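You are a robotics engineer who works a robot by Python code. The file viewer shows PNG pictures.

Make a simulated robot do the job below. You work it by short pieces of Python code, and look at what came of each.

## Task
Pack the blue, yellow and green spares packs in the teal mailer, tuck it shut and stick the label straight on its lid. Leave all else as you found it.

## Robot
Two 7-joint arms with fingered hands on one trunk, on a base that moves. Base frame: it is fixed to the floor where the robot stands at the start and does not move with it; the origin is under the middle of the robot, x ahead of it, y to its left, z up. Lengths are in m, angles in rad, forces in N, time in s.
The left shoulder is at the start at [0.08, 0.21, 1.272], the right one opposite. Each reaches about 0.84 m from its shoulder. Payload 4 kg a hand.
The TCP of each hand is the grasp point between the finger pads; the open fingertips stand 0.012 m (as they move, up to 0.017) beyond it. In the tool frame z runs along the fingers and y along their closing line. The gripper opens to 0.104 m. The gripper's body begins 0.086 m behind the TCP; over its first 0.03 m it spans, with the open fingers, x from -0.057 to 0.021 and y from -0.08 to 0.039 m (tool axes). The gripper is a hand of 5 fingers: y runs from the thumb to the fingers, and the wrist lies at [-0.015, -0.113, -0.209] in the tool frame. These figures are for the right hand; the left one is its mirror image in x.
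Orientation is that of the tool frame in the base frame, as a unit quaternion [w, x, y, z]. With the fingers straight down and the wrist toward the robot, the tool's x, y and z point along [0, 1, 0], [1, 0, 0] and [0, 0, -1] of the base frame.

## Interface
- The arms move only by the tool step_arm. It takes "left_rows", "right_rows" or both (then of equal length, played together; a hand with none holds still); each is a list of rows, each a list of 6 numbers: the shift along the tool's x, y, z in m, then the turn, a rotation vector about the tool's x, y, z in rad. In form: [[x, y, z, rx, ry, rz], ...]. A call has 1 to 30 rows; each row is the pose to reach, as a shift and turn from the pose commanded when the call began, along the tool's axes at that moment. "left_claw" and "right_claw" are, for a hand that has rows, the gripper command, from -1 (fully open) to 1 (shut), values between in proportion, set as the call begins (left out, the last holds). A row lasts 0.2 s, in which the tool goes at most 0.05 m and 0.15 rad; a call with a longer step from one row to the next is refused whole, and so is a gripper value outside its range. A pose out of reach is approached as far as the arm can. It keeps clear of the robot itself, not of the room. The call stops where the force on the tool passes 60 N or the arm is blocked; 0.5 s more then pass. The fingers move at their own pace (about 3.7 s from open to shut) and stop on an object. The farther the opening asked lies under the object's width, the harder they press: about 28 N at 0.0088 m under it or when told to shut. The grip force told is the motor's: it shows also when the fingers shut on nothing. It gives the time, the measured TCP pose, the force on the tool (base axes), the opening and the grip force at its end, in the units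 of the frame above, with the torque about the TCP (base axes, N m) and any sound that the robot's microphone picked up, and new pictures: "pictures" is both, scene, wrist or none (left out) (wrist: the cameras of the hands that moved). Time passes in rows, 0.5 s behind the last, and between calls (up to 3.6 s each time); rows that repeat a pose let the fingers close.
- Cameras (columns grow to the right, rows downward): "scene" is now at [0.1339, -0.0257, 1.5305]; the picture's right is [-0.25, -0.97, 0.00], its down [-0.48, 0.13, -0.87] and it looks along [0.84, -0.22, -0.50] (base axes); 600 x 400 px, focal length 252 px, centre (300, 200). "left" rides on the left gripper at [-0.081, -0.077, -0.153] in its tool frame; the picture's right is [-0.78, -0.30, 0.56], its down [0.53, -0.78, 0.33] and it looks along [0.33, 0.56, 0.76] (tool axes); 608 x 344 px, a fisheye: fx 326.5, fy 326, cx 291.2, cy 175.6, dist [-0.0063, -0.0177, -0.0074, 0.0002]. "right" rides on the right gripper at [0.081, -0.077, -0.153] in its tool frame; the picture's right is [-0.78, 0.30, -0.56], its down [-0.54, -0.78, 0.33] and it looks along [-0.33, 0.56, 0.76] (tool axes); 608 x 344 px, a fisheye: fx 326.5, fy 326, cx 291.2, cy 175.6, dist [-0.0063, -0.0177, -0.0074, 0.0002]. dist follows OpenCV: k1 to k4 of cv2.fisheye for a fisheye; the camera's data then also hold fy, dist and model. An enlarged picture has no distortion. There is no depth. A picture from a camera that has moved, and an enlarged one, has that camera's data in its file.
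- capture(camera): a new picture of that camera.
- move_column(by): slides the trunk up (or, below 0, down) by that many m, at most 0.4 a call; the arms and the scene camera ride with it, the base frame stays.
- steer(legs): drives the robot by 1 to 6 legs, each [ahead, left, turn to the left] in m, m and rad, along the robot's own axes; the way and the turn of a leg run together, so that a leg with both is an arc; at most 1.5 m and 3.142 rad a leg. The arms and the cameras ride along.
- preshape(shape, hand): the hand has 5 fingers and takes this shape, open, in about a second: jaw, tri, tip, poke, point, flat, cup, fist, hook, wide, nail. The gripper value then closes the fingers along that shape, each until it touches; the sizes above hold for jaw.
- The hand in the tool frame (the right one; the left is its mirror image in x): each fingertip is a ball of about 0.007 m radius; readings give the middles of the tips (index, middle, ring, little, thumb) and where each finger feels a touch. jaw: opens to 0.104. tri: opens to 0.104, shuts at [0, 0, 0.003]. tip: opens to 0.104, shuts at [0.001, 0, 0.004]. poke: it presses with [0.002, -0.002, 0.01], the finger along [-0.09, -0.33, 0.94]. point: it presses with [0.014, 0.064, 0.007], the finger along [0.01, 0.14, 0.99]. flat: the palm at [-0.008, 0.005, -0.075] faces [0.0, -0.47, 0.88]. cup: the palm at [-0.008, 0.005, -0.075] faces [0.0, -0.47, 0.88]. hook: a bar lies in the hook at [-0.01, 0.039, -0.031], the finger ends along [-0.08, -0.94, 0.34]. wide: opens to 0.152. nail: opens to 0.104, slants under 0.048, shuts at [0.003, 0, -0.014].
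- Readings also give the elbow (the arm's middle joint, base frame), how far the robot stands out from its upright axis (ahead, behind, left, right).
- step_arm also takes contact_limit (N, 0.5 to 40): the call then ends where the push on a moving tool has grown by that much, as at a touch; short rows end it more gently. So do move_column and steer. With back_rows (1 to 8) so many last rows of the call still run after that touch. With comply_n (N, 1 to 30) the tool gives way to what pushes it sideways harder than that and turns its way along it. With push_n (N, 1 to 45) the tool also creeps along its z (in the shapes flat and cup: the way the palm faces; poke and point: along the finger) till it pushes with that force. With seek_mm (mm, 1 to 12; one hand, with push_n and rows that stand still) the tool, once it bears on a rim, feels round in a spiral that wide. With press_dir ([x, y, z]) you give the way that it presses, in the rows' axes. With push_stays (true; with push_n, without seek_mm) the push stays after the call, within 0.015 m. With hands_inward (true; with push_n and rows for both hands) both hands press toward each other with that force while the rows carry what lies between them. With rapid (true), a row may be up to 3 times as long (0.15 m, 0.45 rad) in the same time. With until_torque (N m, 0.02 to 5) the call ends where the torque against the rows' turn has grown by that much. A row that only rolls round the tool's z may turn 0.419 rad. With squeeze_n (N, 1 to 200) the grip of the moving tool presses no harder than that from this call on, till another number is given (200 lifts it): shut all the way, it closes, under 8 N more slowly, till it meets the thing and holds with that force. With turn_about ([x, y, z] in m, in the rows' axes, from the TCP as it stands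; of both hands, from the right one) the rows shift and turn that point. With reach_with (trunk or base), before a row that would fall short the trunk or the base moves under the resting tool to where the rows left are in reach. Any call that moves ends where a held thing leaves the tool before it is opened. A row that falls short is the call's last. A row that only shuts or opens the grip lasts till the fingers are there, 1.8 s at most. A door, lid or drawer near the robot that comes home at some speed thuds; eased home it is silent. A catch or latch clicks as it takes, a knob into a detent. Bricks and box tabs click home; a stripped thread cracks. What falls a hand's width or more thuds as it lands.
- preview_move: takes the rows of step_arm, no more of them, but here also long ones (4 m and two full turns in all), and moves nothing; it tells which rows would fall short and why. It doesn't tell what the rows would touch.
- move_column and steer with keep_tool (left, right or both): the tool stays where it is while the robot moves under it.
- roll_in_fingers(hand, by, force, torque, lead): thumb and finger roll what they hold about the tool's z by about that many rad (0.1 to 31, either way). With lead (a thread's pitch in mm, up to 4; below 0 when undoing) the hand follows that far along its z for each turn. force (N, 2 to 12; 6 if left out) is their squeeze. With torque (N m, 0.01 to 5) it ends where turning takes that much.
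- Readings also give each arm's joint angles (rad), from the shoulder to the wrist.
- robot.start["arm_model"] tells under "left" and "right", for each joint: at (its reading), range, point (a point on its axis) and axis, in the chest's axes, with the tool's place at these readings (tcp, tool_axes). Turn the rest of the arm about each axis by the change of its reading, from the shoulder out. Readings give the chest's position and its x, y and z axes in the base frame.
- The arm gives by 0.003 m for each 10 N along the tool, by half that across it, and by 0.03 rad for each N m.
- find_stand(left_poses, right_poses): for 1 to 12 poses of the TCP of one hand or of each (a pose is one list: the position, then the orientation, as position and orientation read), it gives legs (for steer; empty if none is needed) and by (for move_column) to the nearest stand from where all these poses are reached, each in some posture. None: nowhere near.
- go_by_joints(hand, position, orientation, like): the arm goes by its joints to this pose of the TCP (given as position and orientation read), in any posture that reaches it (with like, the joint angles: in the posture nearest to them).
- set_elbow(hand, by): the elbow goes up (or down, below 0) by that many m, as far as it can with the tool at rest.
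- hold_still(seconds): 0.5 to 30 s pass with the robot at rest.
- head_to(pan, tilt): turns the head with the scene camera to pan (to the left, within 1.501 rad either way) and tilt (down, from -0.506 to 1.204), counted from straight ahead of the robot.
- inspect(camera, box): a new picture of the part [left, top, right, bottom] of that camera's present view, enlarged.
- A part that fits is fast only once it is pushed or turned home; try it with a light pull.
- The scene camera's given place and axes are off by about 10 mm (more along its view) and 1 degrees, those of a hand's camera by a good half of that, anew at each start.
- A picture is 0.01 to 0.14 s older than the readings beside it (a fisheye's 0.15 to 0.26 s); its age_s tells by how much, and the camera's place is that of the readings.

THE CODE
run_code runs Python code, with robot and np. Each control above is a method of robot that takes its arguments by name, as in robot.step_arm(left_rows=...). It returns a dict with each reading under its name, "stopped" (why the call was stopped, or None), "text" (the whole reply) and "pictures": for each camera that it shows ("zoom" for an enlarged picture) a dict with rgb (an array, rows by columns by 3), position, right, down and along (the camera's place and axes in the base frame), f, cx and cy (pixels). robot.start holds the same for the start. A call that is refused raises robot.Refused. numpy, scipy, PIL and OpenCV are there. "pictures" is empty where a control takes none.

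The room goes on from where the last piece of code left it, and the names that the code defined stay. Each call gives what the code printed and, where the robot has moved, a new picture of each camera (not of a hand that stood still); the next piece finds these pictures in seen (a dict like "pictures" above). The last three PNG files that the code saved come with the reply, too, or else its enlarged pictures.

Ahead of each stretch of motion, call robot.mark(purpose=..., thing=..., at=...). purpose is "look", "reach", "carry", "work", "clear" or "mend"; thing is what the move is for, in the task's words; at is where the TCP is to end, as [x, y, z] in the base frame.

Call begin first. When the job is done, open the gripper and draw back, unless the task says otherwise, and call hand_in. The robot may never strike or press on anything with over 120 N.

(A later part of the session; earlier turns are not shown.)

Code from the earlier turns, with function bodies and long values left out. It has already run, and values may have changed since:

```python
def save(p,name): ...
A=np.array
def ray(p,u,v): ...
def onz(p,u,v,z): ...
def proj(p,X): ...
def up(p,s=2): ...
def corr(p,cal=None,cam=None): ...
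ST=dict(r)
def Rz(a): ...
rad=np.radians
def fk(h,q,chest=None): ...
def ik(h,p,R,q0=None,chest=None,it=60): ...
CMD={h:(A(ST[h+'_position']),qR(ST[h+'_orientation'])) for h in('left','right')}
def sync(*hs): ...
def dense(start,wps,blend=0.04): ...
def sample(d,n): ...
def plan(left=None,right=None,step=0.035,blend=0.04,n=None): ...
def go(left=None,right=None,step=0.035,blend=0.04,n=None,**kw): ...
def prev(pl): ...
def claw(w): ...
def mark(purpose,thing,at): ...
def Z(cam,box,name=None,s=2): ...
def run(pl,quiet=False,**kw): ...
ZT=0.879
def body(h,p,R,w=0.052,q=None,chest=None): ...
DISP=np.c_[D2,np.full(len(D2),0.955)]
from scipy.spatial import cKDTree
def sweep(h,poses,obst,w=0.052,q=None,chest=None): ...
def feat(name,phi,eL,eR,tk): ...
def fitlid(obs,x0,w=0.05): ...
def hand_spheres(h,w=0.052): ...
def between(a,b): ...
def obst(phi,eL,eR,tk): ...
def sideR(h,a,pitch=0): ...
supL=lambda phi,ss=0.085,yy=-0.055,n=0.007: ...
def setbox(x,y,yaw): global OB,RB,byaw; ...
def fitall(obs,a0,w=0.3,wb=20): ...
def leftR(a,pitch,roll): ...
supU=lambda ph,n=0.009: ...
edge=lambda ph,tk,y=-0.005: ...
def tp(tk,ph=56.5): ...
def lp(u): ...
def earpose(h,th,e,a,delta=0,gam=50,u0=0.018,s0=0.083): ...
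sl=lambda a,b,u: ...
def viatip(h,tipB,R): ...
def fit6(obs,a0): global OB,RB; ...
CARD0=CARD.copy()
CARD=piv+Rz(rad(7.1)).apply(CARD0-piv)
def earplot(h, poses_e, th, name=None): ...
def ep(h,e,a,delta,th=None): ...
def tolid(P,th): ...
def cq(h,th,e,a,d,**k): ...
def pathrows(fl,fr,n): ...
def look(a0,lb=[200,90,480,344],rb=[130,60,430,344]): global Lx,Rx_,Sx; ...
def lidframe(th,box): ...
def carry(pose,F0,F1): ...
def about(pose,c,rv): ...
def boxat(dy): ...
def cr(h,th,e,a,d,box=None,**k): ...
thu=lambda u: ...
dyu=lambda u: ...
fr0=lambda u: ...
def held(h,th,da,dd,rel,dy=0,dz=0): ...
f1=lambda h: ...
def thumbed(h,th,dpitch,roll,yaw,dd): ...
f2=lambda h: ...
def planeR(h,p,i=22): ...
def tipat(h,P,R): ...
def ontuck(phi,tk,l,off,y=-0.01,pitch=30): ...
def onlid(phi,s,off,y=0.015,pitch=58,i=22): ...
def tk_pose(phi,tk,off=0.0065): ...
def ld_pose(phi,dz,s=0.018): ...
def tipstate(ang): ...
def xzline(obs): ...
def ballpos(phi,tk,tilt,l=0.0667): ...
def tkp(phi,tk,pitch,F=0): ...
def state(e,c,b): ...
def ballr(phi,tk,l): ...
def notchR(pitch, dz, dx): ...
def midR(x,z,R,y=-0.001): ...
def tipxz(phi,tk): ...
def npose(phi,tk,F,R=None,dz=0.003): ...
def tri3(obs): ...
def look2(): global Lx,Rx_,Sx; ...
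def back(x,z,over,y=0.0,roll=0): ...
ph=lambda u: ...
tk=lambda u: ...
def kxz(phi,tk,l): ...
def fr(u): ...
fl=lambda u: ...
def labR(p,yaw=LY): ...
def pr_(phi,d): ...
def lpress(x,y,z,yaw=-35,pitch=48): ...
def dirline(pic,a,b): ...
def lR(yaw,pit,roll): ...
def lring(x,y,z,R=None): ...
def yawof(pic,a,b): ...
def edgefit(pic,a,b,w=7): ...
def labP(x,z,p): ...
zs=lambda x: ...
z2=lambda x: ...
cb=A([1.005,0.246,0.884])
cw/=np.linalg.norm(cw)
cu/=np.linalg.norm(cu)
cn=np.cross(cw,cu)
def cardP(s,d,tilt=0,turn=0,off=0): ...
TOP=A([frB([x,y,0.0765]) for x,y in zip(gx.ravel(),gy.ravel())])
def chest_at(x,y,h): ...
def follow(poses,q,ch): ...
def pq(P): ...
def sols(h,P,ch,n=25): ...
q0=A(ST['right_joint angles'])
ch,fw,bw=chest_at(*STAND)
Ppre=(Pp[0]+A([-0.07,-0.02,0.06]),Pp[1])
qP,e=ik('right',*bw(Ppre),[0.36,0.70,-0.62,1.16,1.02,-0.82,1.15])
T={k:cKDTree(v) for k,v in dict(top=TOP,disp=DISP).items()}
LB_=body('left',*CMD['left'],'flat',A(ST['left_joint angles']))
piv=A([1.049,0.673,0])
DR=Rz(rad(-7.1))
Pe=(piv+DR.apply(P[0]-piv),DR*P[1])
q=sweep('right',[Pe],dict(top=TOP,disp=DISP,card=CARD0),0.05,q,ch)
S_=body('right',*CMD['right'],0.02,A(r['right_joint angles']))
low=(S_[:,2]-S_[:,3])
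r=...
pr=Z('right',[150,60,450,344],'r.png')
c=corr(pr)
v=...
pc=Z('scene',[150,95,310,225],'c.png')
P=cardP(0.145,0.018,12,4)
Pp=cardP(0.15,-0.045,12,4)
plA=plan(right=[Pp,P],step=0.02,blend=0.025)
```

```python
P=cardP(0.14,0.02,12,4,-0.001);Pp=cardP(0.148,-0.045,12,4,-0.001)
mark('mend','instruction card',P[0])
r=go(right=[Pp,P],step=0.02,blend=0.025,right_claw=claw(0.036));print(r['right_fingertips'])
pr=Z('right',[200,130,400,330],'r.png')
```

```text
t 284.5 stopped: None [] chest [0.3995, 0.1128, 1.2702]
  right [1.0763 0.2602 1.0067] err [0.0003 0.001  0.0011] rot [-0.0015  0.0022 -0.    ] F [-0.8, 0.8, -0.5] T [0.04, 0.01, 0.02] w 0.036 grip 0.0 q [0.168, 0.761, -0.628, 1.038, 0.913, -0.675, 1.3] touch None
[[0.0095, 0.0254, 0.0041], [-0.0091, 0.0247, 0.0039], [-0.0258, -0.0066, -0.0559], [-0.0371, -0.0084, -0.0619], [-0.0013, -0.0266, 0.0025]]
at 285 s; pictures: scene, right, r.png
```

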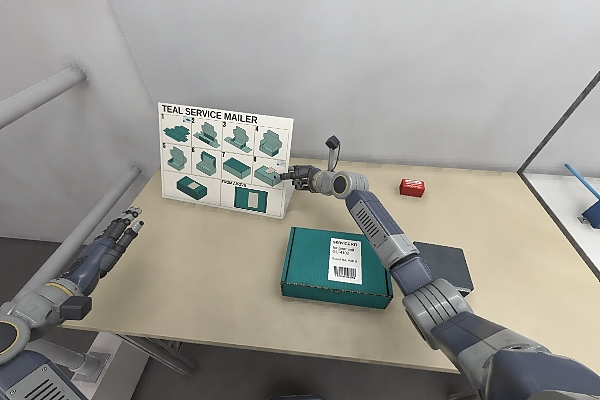

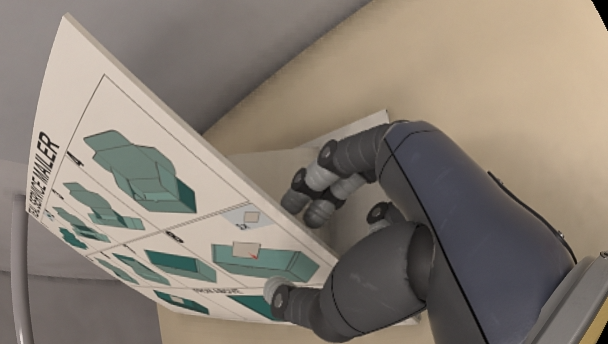

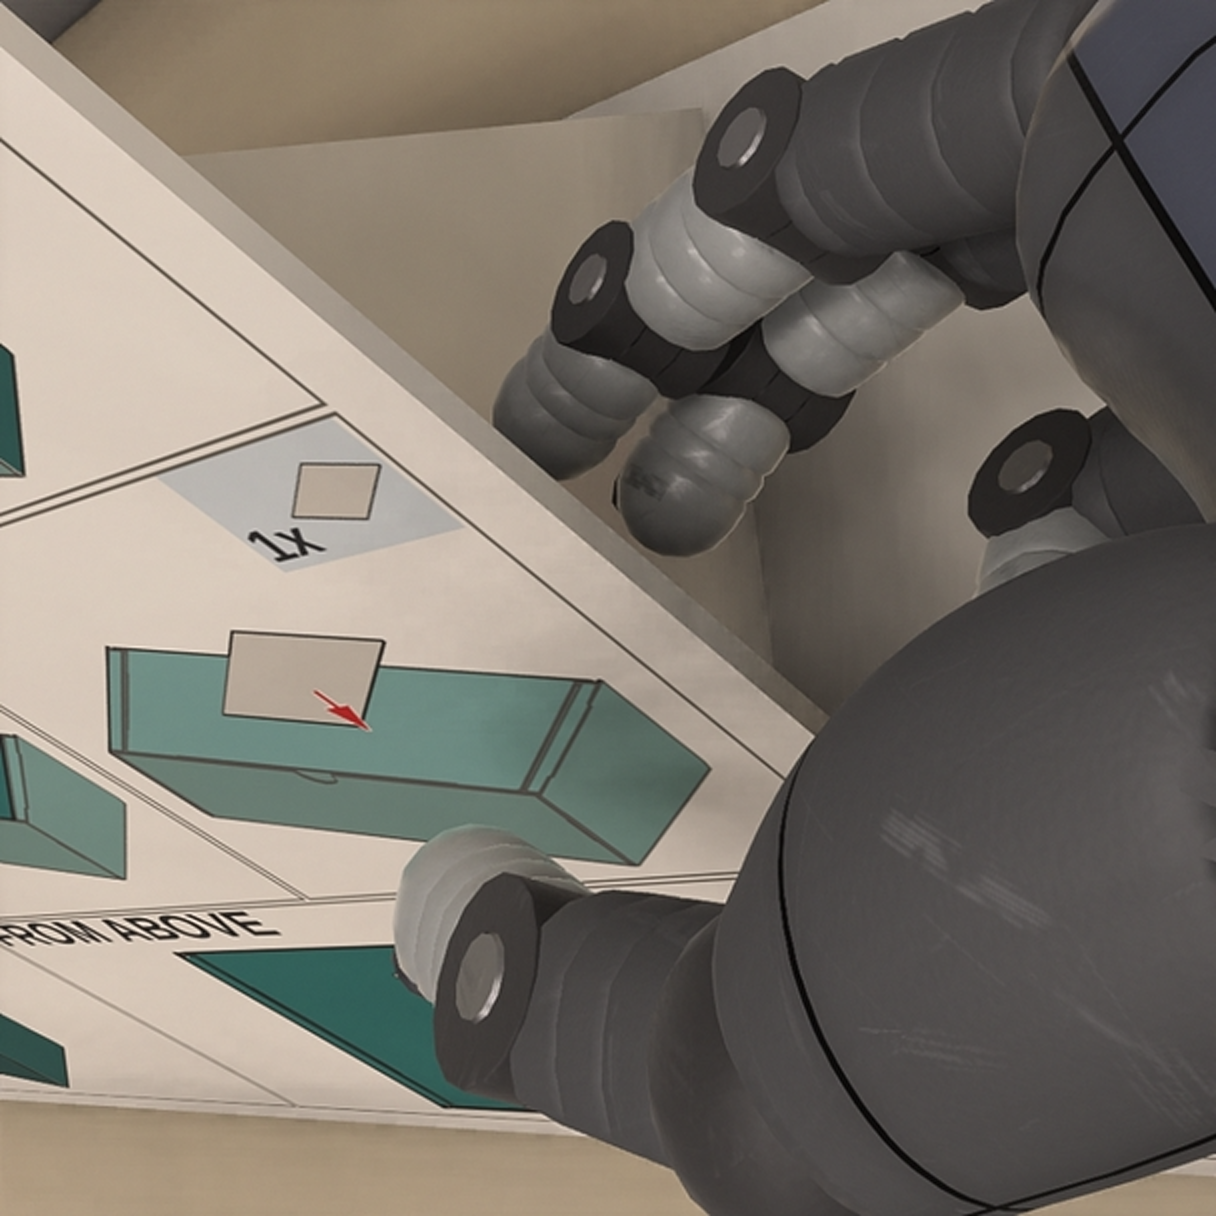

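```python
arc=lambda a:(piv+Rz(rad(-a)).apply(P[0]-piv),Rz(rad(-a))*P[1])
mark('mend','instruction card',arc(7.0)[0])
r=run({'right':[P]},right_claw=1,squeeze_n=8)
if not r['stopped'] and np.linalg.norm(r['right_ft_force'])<6:
    r=run({'right':[arc(a) for a in(0.3,0.9,1.6,2.3,3,3.7,4.4,5.1,5.8,6.4,6.8,7.0)]},contact_limit=8);print(r.get('sound'))
pc=Z('scene',[150,95,310,235],'c.png')
print('orig corners',proj(corr(pc),CARD0[[0,49,-50,-1]]).round(0),proj(corr(pc),A([1.144,0.216,ZT])).round(0))
```

```text
t 286.4 stopped: None [] chest [0.3995, 0.1129, 1.2702]
  right [1.0763 0.26   1.0068] err [0.0003 0.0008 0.0012] rot [-0.0015  0.0022 -0.    ] F [-0.2, -0.9, 0.2] T [-0.01, 0.02, 0.0] w 0.0002 grip 8.3 q [0.169, 0.759, -0.628, 1.04, 0.913, -0.677, 1.3] touch [[0.009, -0.0018, 0.0033], [-0.0087, -0.001, 0.0038], None, None, [-0.0001, -0.0038, 0.0024]]
t 289.7 stopped: None [] chest [0.3994, 0.1129, 1.2702]
  right [1.0249 0.2587 1.0061] err [-0.0004 -0.0003  0.0005] rot [0.0001 0.0034 0.0028] F [0.1, -0.2, -0.1] T [-0.05, 0.01, 0.03] w 0.0002 grip 8.3 q [0.157, 0.548, -0.604, 1.351, 0.496, -0.724, 1.656] touch [[0.0089, -0.0005, 0.0041], [-0.0072, -0.0004, 0.0032], None, None, [0.0003, -0.0036, 0.0033]]
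None
orig corners [[871. 783.]
 [211. 579.]
 [969. 195.]
 [210.  42.]] [[994. 544.]]
at 290 s; pictures: scene, right, c.png
```

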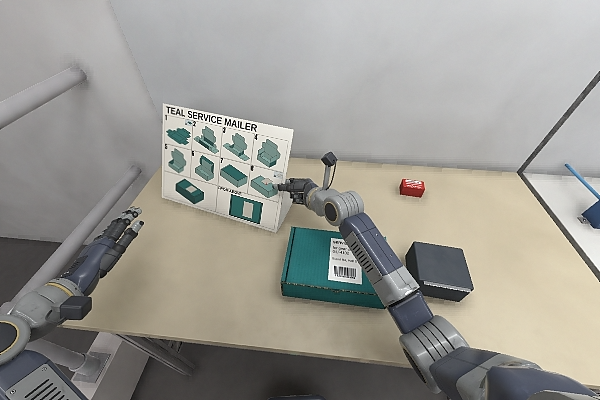

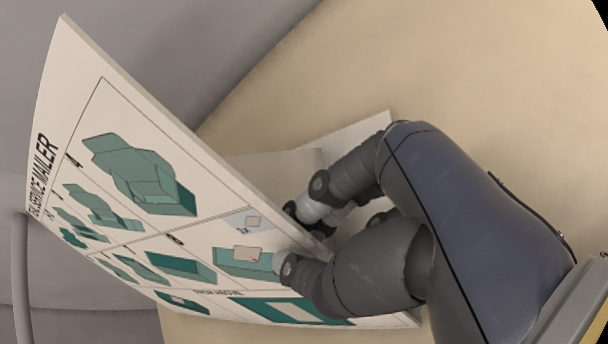

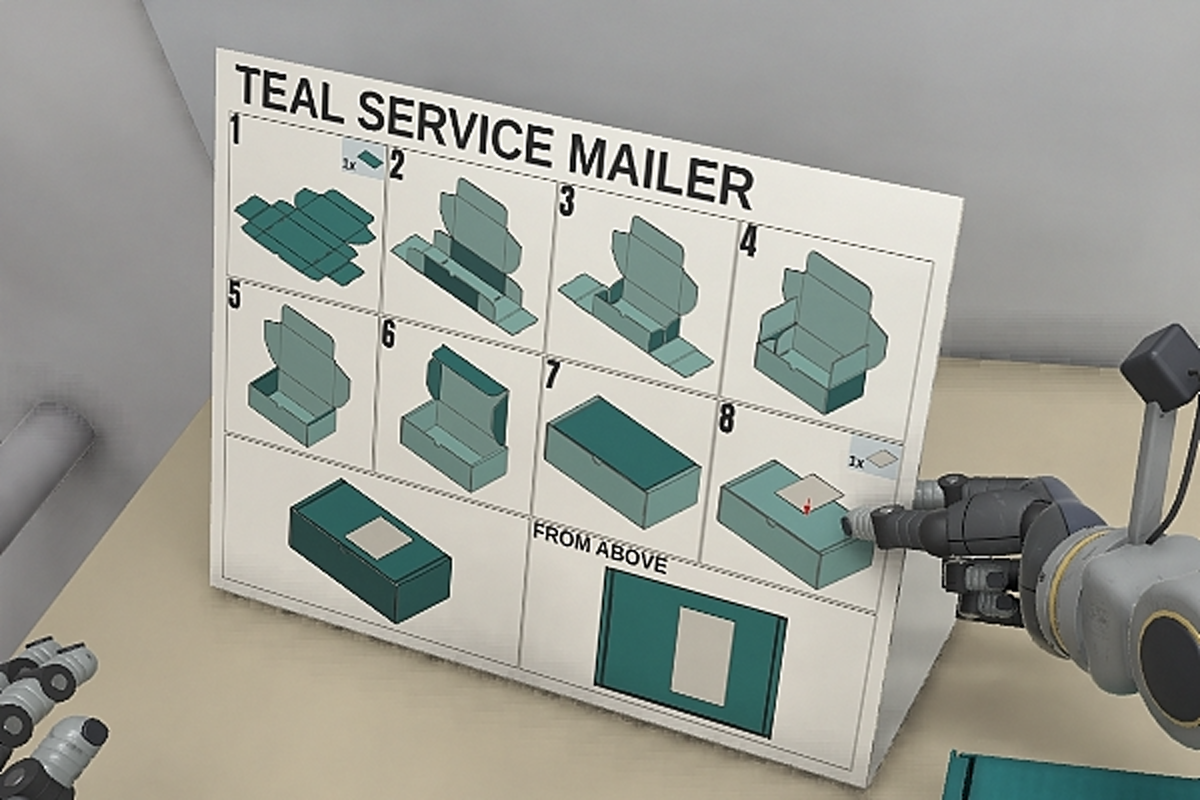

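```python
p0,R0=CMD['right'];w2=Rz(rad(-7)).apply(cw)
out=[(p0-w2*0.065+A([0,0,0.01]),R0),(A([0.95,0.10,1.10]),Rz(rad(-8))*R0)]
plB=plan(right=out,step=0.025,blend=0.025)
q=sweep('right',plB['right'],dict(top=TOP,disp=DISP,card=CARD0),0.104,A(ST['right_joint angles']))
mark('clear','instruction card',out[-1][0])
r=run({'right':[(p0,R0)]},right_claw=-1)
if r['right_gripper_width']>0.02 and not r.get('right_touch'):
    r=run(plB)
    if not r['stopped']:
        h=ST['robot x, y, heading'][2]
        mark('clear','teal mailer',out[-1][0]-0.28*A([np.cos(h),np.sin(h),0]))
        r=robot.steer(legs=[[-0.28,0,0]]);ST.clear();ST.update(r);sync();print(r['text'])
ps=Z('scene',[130,80,420,270],'s.png')
```

```text
right ik err 0.0 q [ 0.5302  0.3117 -0.5232  2.0019  0.5271 -1.2145  1.5784] {'top': (0.0517, 0), 'disp': (0.0713, 0), 'card': (0.0405, 0), 'table': (0.0436, 4), 'wall': (0.2585, 0)}
t 291.9 stopped: None [] chest [0.3991, 0.1129, 1.2702]
  right [1.0251 0.2584 1.007 ] err [-0.0002 -0.0006  0.0014] rot [0.0001 0.0034 0.0028] F [0.2, 0.4, -0.5] T [0.03, 0.0, -0.02] w 0.1025 grip 0.0 q [0.159, 0.55, -0.604, 1.351, 0.499, -0.724, 1.653] touch None
t 294.4 stopped: None [] chest [0.3979, 0.1124, 1.2718]
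  right [0.9513 0.0999 1.0992] err [ 0.0013 -0.0001 -0.0008] rot [-0.0017 -0.0041 -0.0006] F [0.7, -1.2, 0.7] T [0.02, 0.01, -0.01] w 0.1019 grip 0.0 q [0.536, 0.307, -0.522, 2.011, 0.529, -1.22, 1.571] touch None
t: 296.5
left_position: [0.4783, 0.4428, 1.0199]
left_orientation: [0.313, 0.577, 0.754, 0.042]
left_ft_force: [-0.3, -0.6, -0.6]
left_wrist_torque: [0.01, 0.02, -0.02]
left_gripper_width: 0.0961
left_finger_force: 0.1
left_shape: flat
left_fingertips: [[-0.0123, 0.0961, -0.0253], [0.0104, 0.1061, -0.02], [0.0315, 0.0943, -0.0209], [0.0549, 0.0755, -0.0358], [-0.0408, 0.0566, -0.0473]]
left_joint angles: [0.709, -0.04, 0.183, 2.107, 1.009, -1.386, -0.454]
left_elbow: [0.1426, 0.2561, 0.9705]
right_position: [0.6771, 0.053, 1.0991]
right_orientation: [-0.484, 0.727, 0.285, 0.396]
right_ft_force: [0.2, -0.5, -0.4]
right_wrist_torque: [0.01, -0.03, -0.01]
right_gripper_width: 0.1019
right_finger_force: 0.0
right_shape: tri
right_fingertips: [[0.0077, 0.0575, 0.0033], [-0.0093, 0.0578, 0.0046], [-0.0248, -0.0077, -0.0552], [-0.0376, -0.0087, -0.0617], [0.0001, -0.0594, 0.0022]]
right_joint angles: [0.534, 0.311, -0.522, 2.007, 0.531, -1.218, 1.571]
right_elbow: [0.3046, -0.1647, 0.9782]
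trunk travel left (down, up): [-0.646, 0.194]
robot x, y, heading: [0.1215, 0.0648, 0.177]
stands out: [0.605, 0.27, 0.439, 0.309]
chest position: [0.1248, 0.0638, 1.2714]
chest axes: [[0.9839, 0.1788, -0.0039], [-0.1788, 0.9839, -0.0001], [0.0038, 0.0008, 1.0]]
head pan, tilt: [-0.051, 0.799]
at 297 s; pictures: scene, right, left, s.png
```

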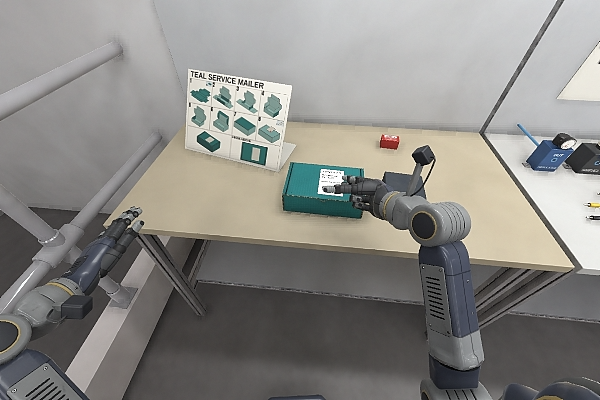

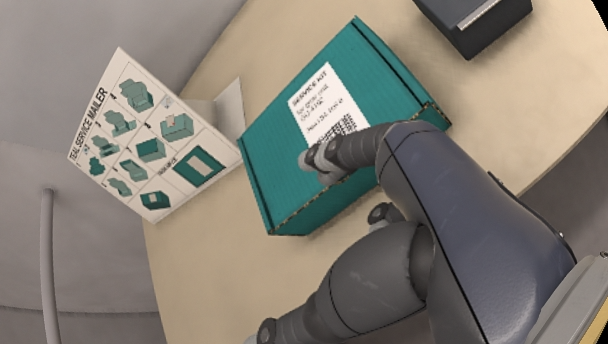

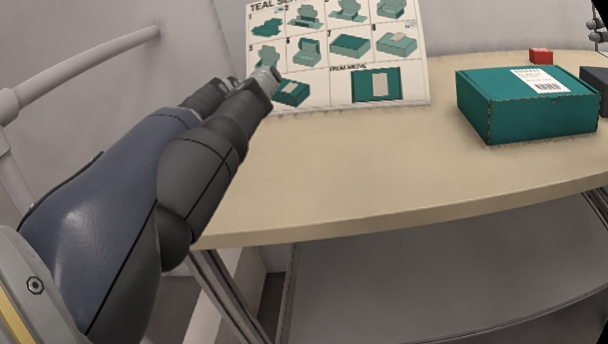

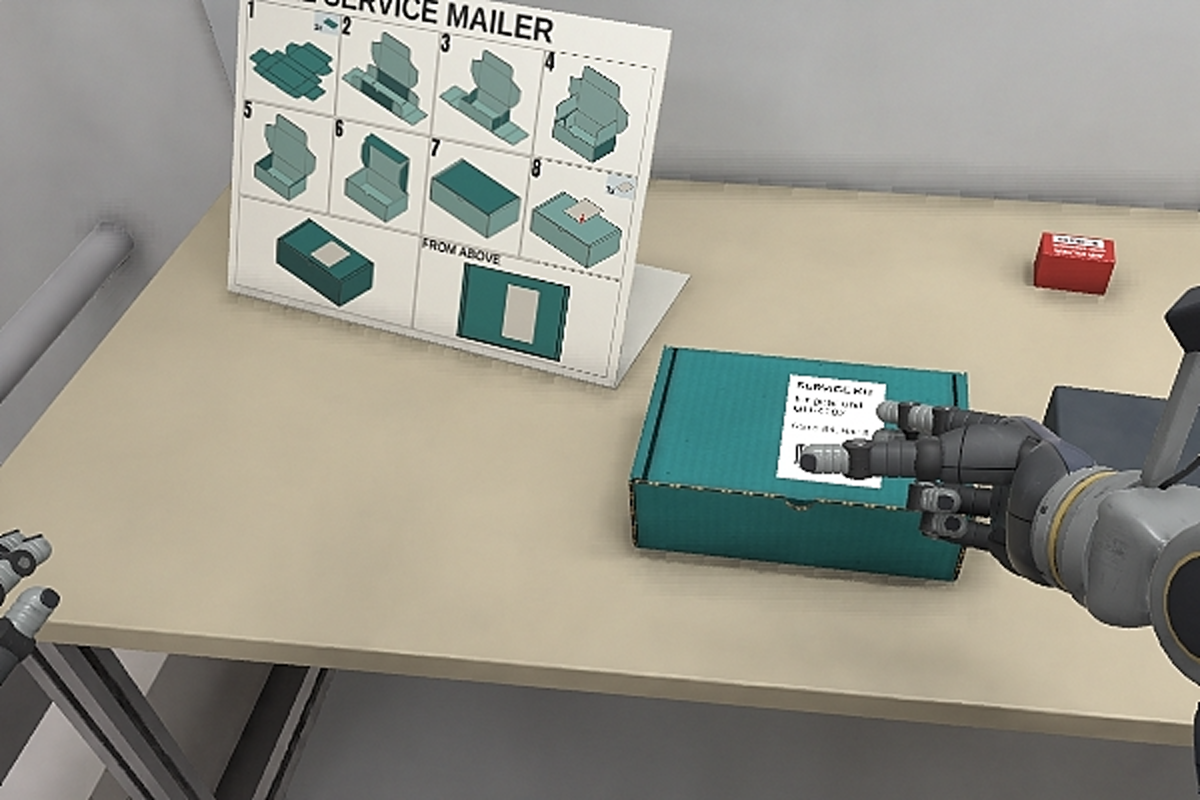

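```python
print('orig card',proj(corr(ps),CARD0[[0,49,-50]]).round(0),'now',onz(corr(ps),615,388,ZT),onz(corr(ps),228,291,ZT))
S_=body('right',*CMD['right'],0.104,A(ST['right_joint angles']));print('hand to mailer',(cKDTree(TOP).query(S_[:,:3])[0]-S_[:,3]).min())
pl_=Z('left',[445,40,608,160],'l.png')
pr=Z('right',[230,0,540,240],'r.png')
p0_=dict(robot.start['pictures']['scene']);save(up(p0_,2),'start.png')
red=onz(corr(ps),1105,295,ZT);print('red',red,2*proj(corr(p0_,cam='scene'),red),'card in start pic',2*proj(corr(p0_,cam='scene'),A([onz(corr(ps),615,388,ZT),onz(corr(ps),228,291,ZT)])))
```

```text
orig card [[618. 385.]
 [226. 287.]
 [674.  26.]] now [0.9538 0.2577 0.879 ] [1.0444 0.6701 0.879 ]
hand to mailer 0.10054714314113125
red [ 1.165  -0.2026  0.879 ] [[564.4968 408.8741]] card in start pic [[345.5449 496.4148]
 [114.9891 500.0058]]
at 297 s; pictures: l.png, r.png, start.png
```

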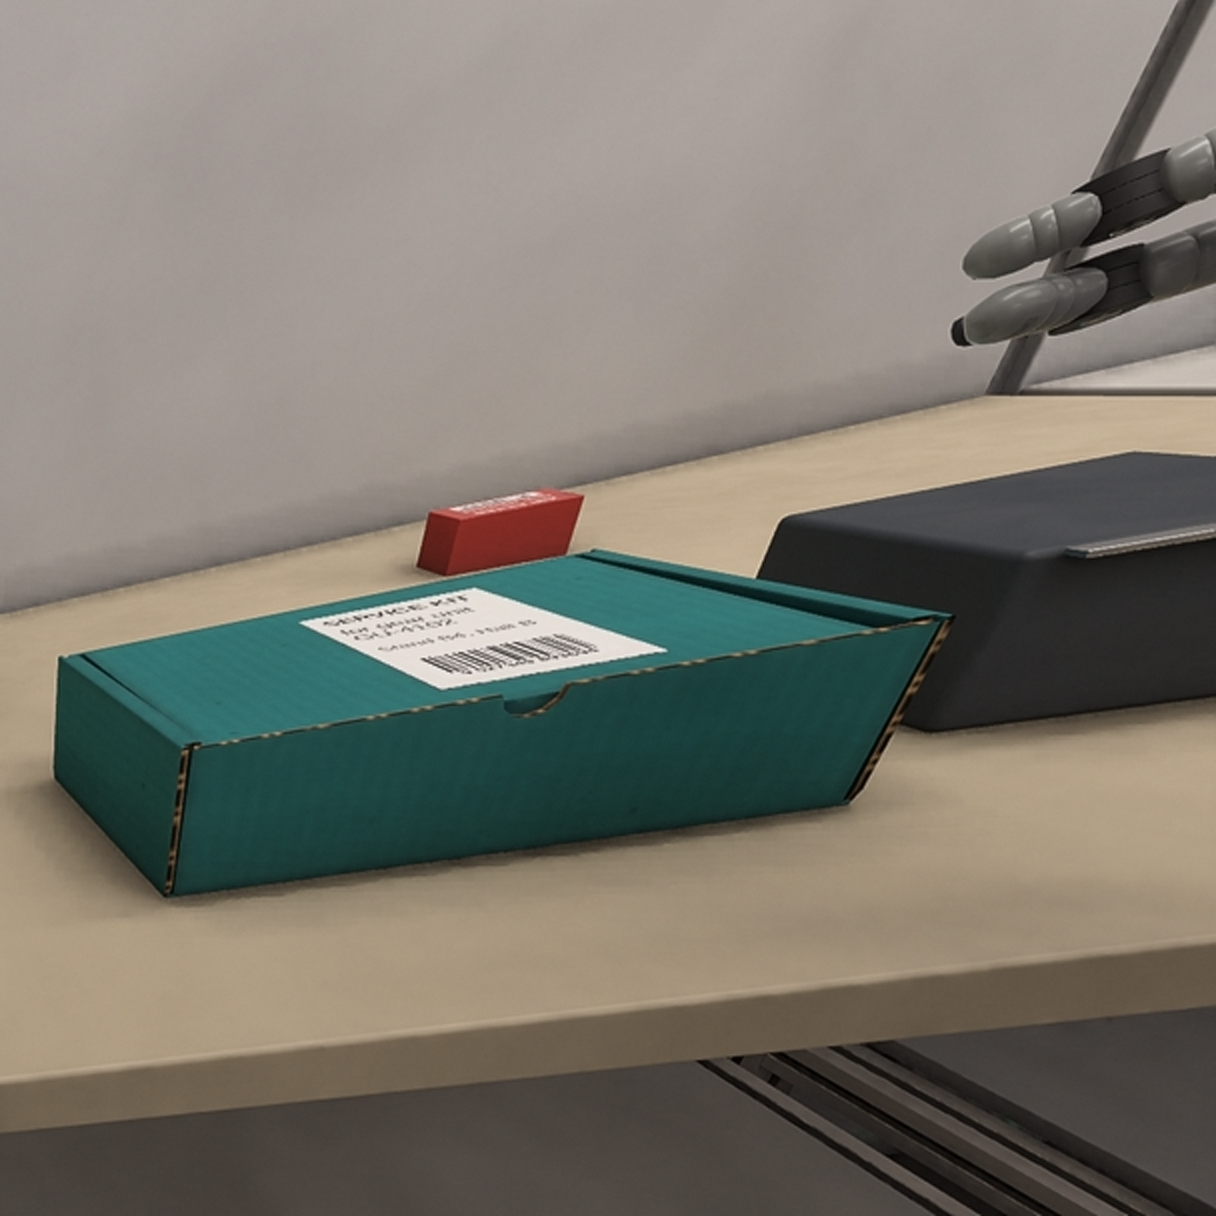

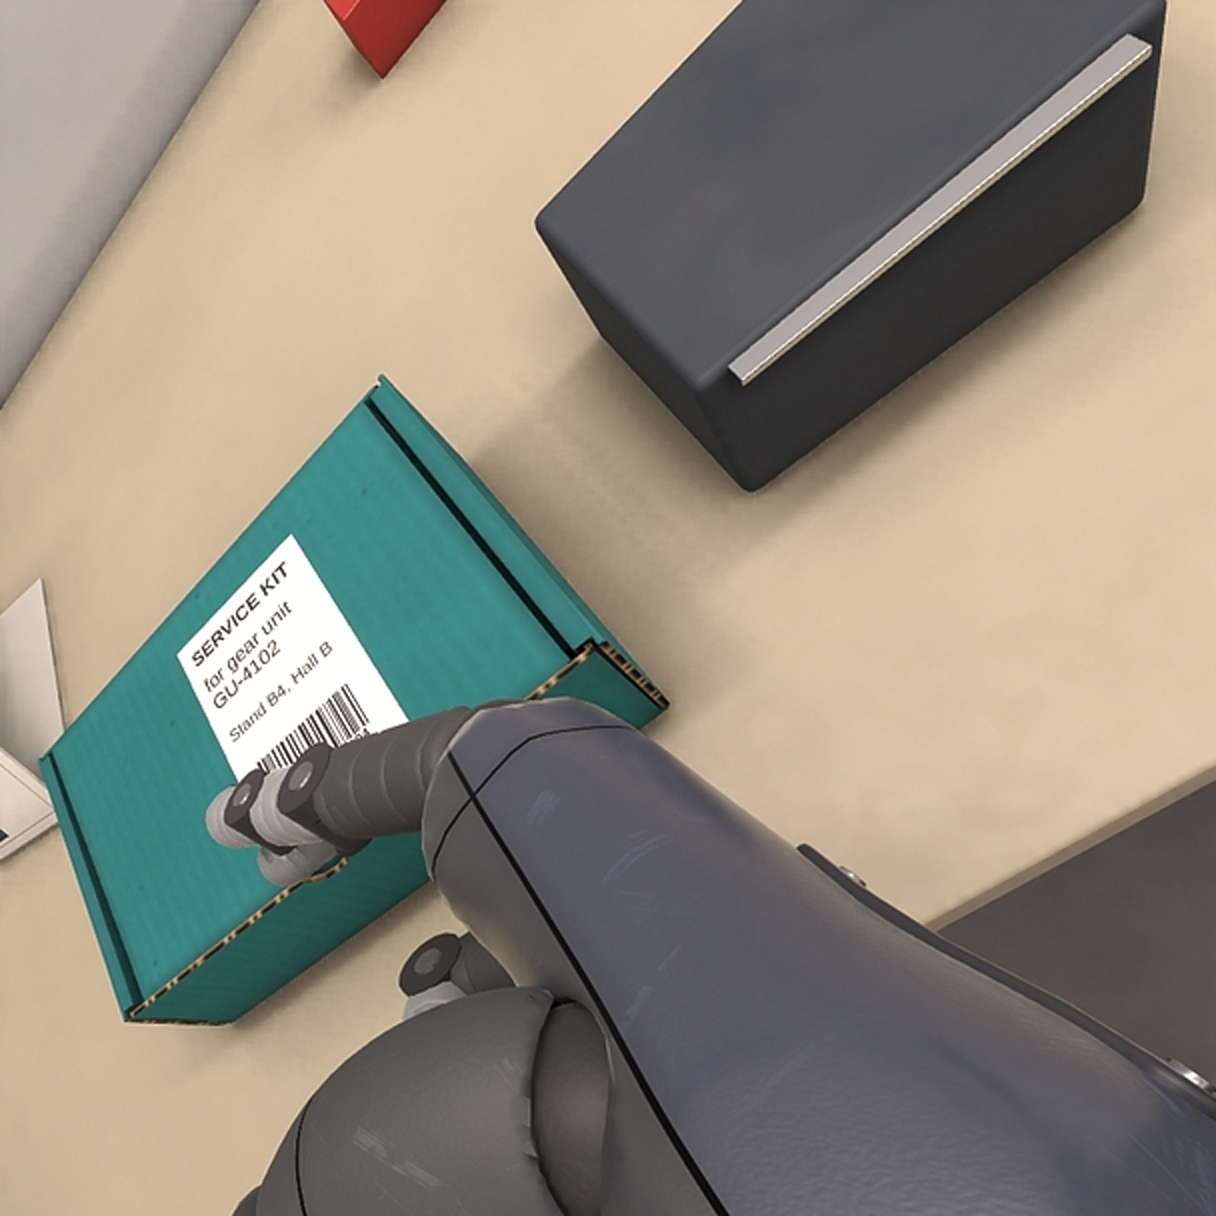

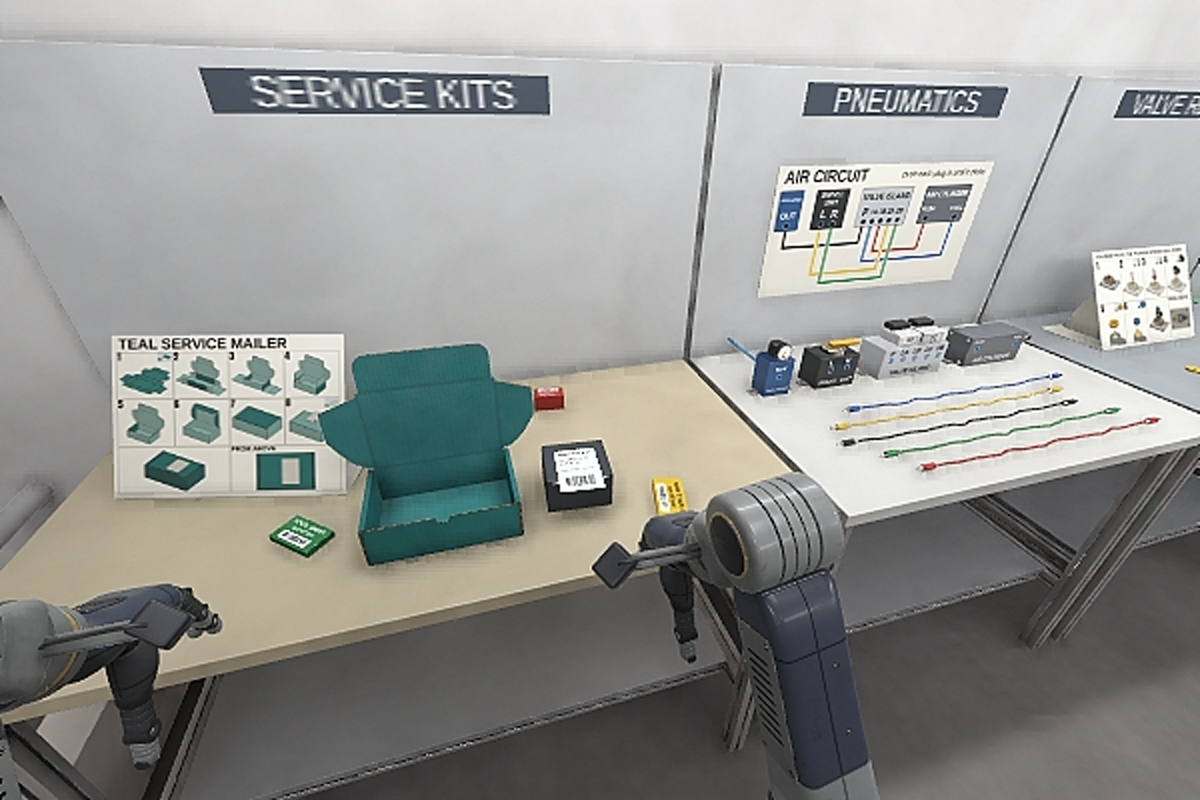

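Request:
hand_in()

```text
Handed in.
```

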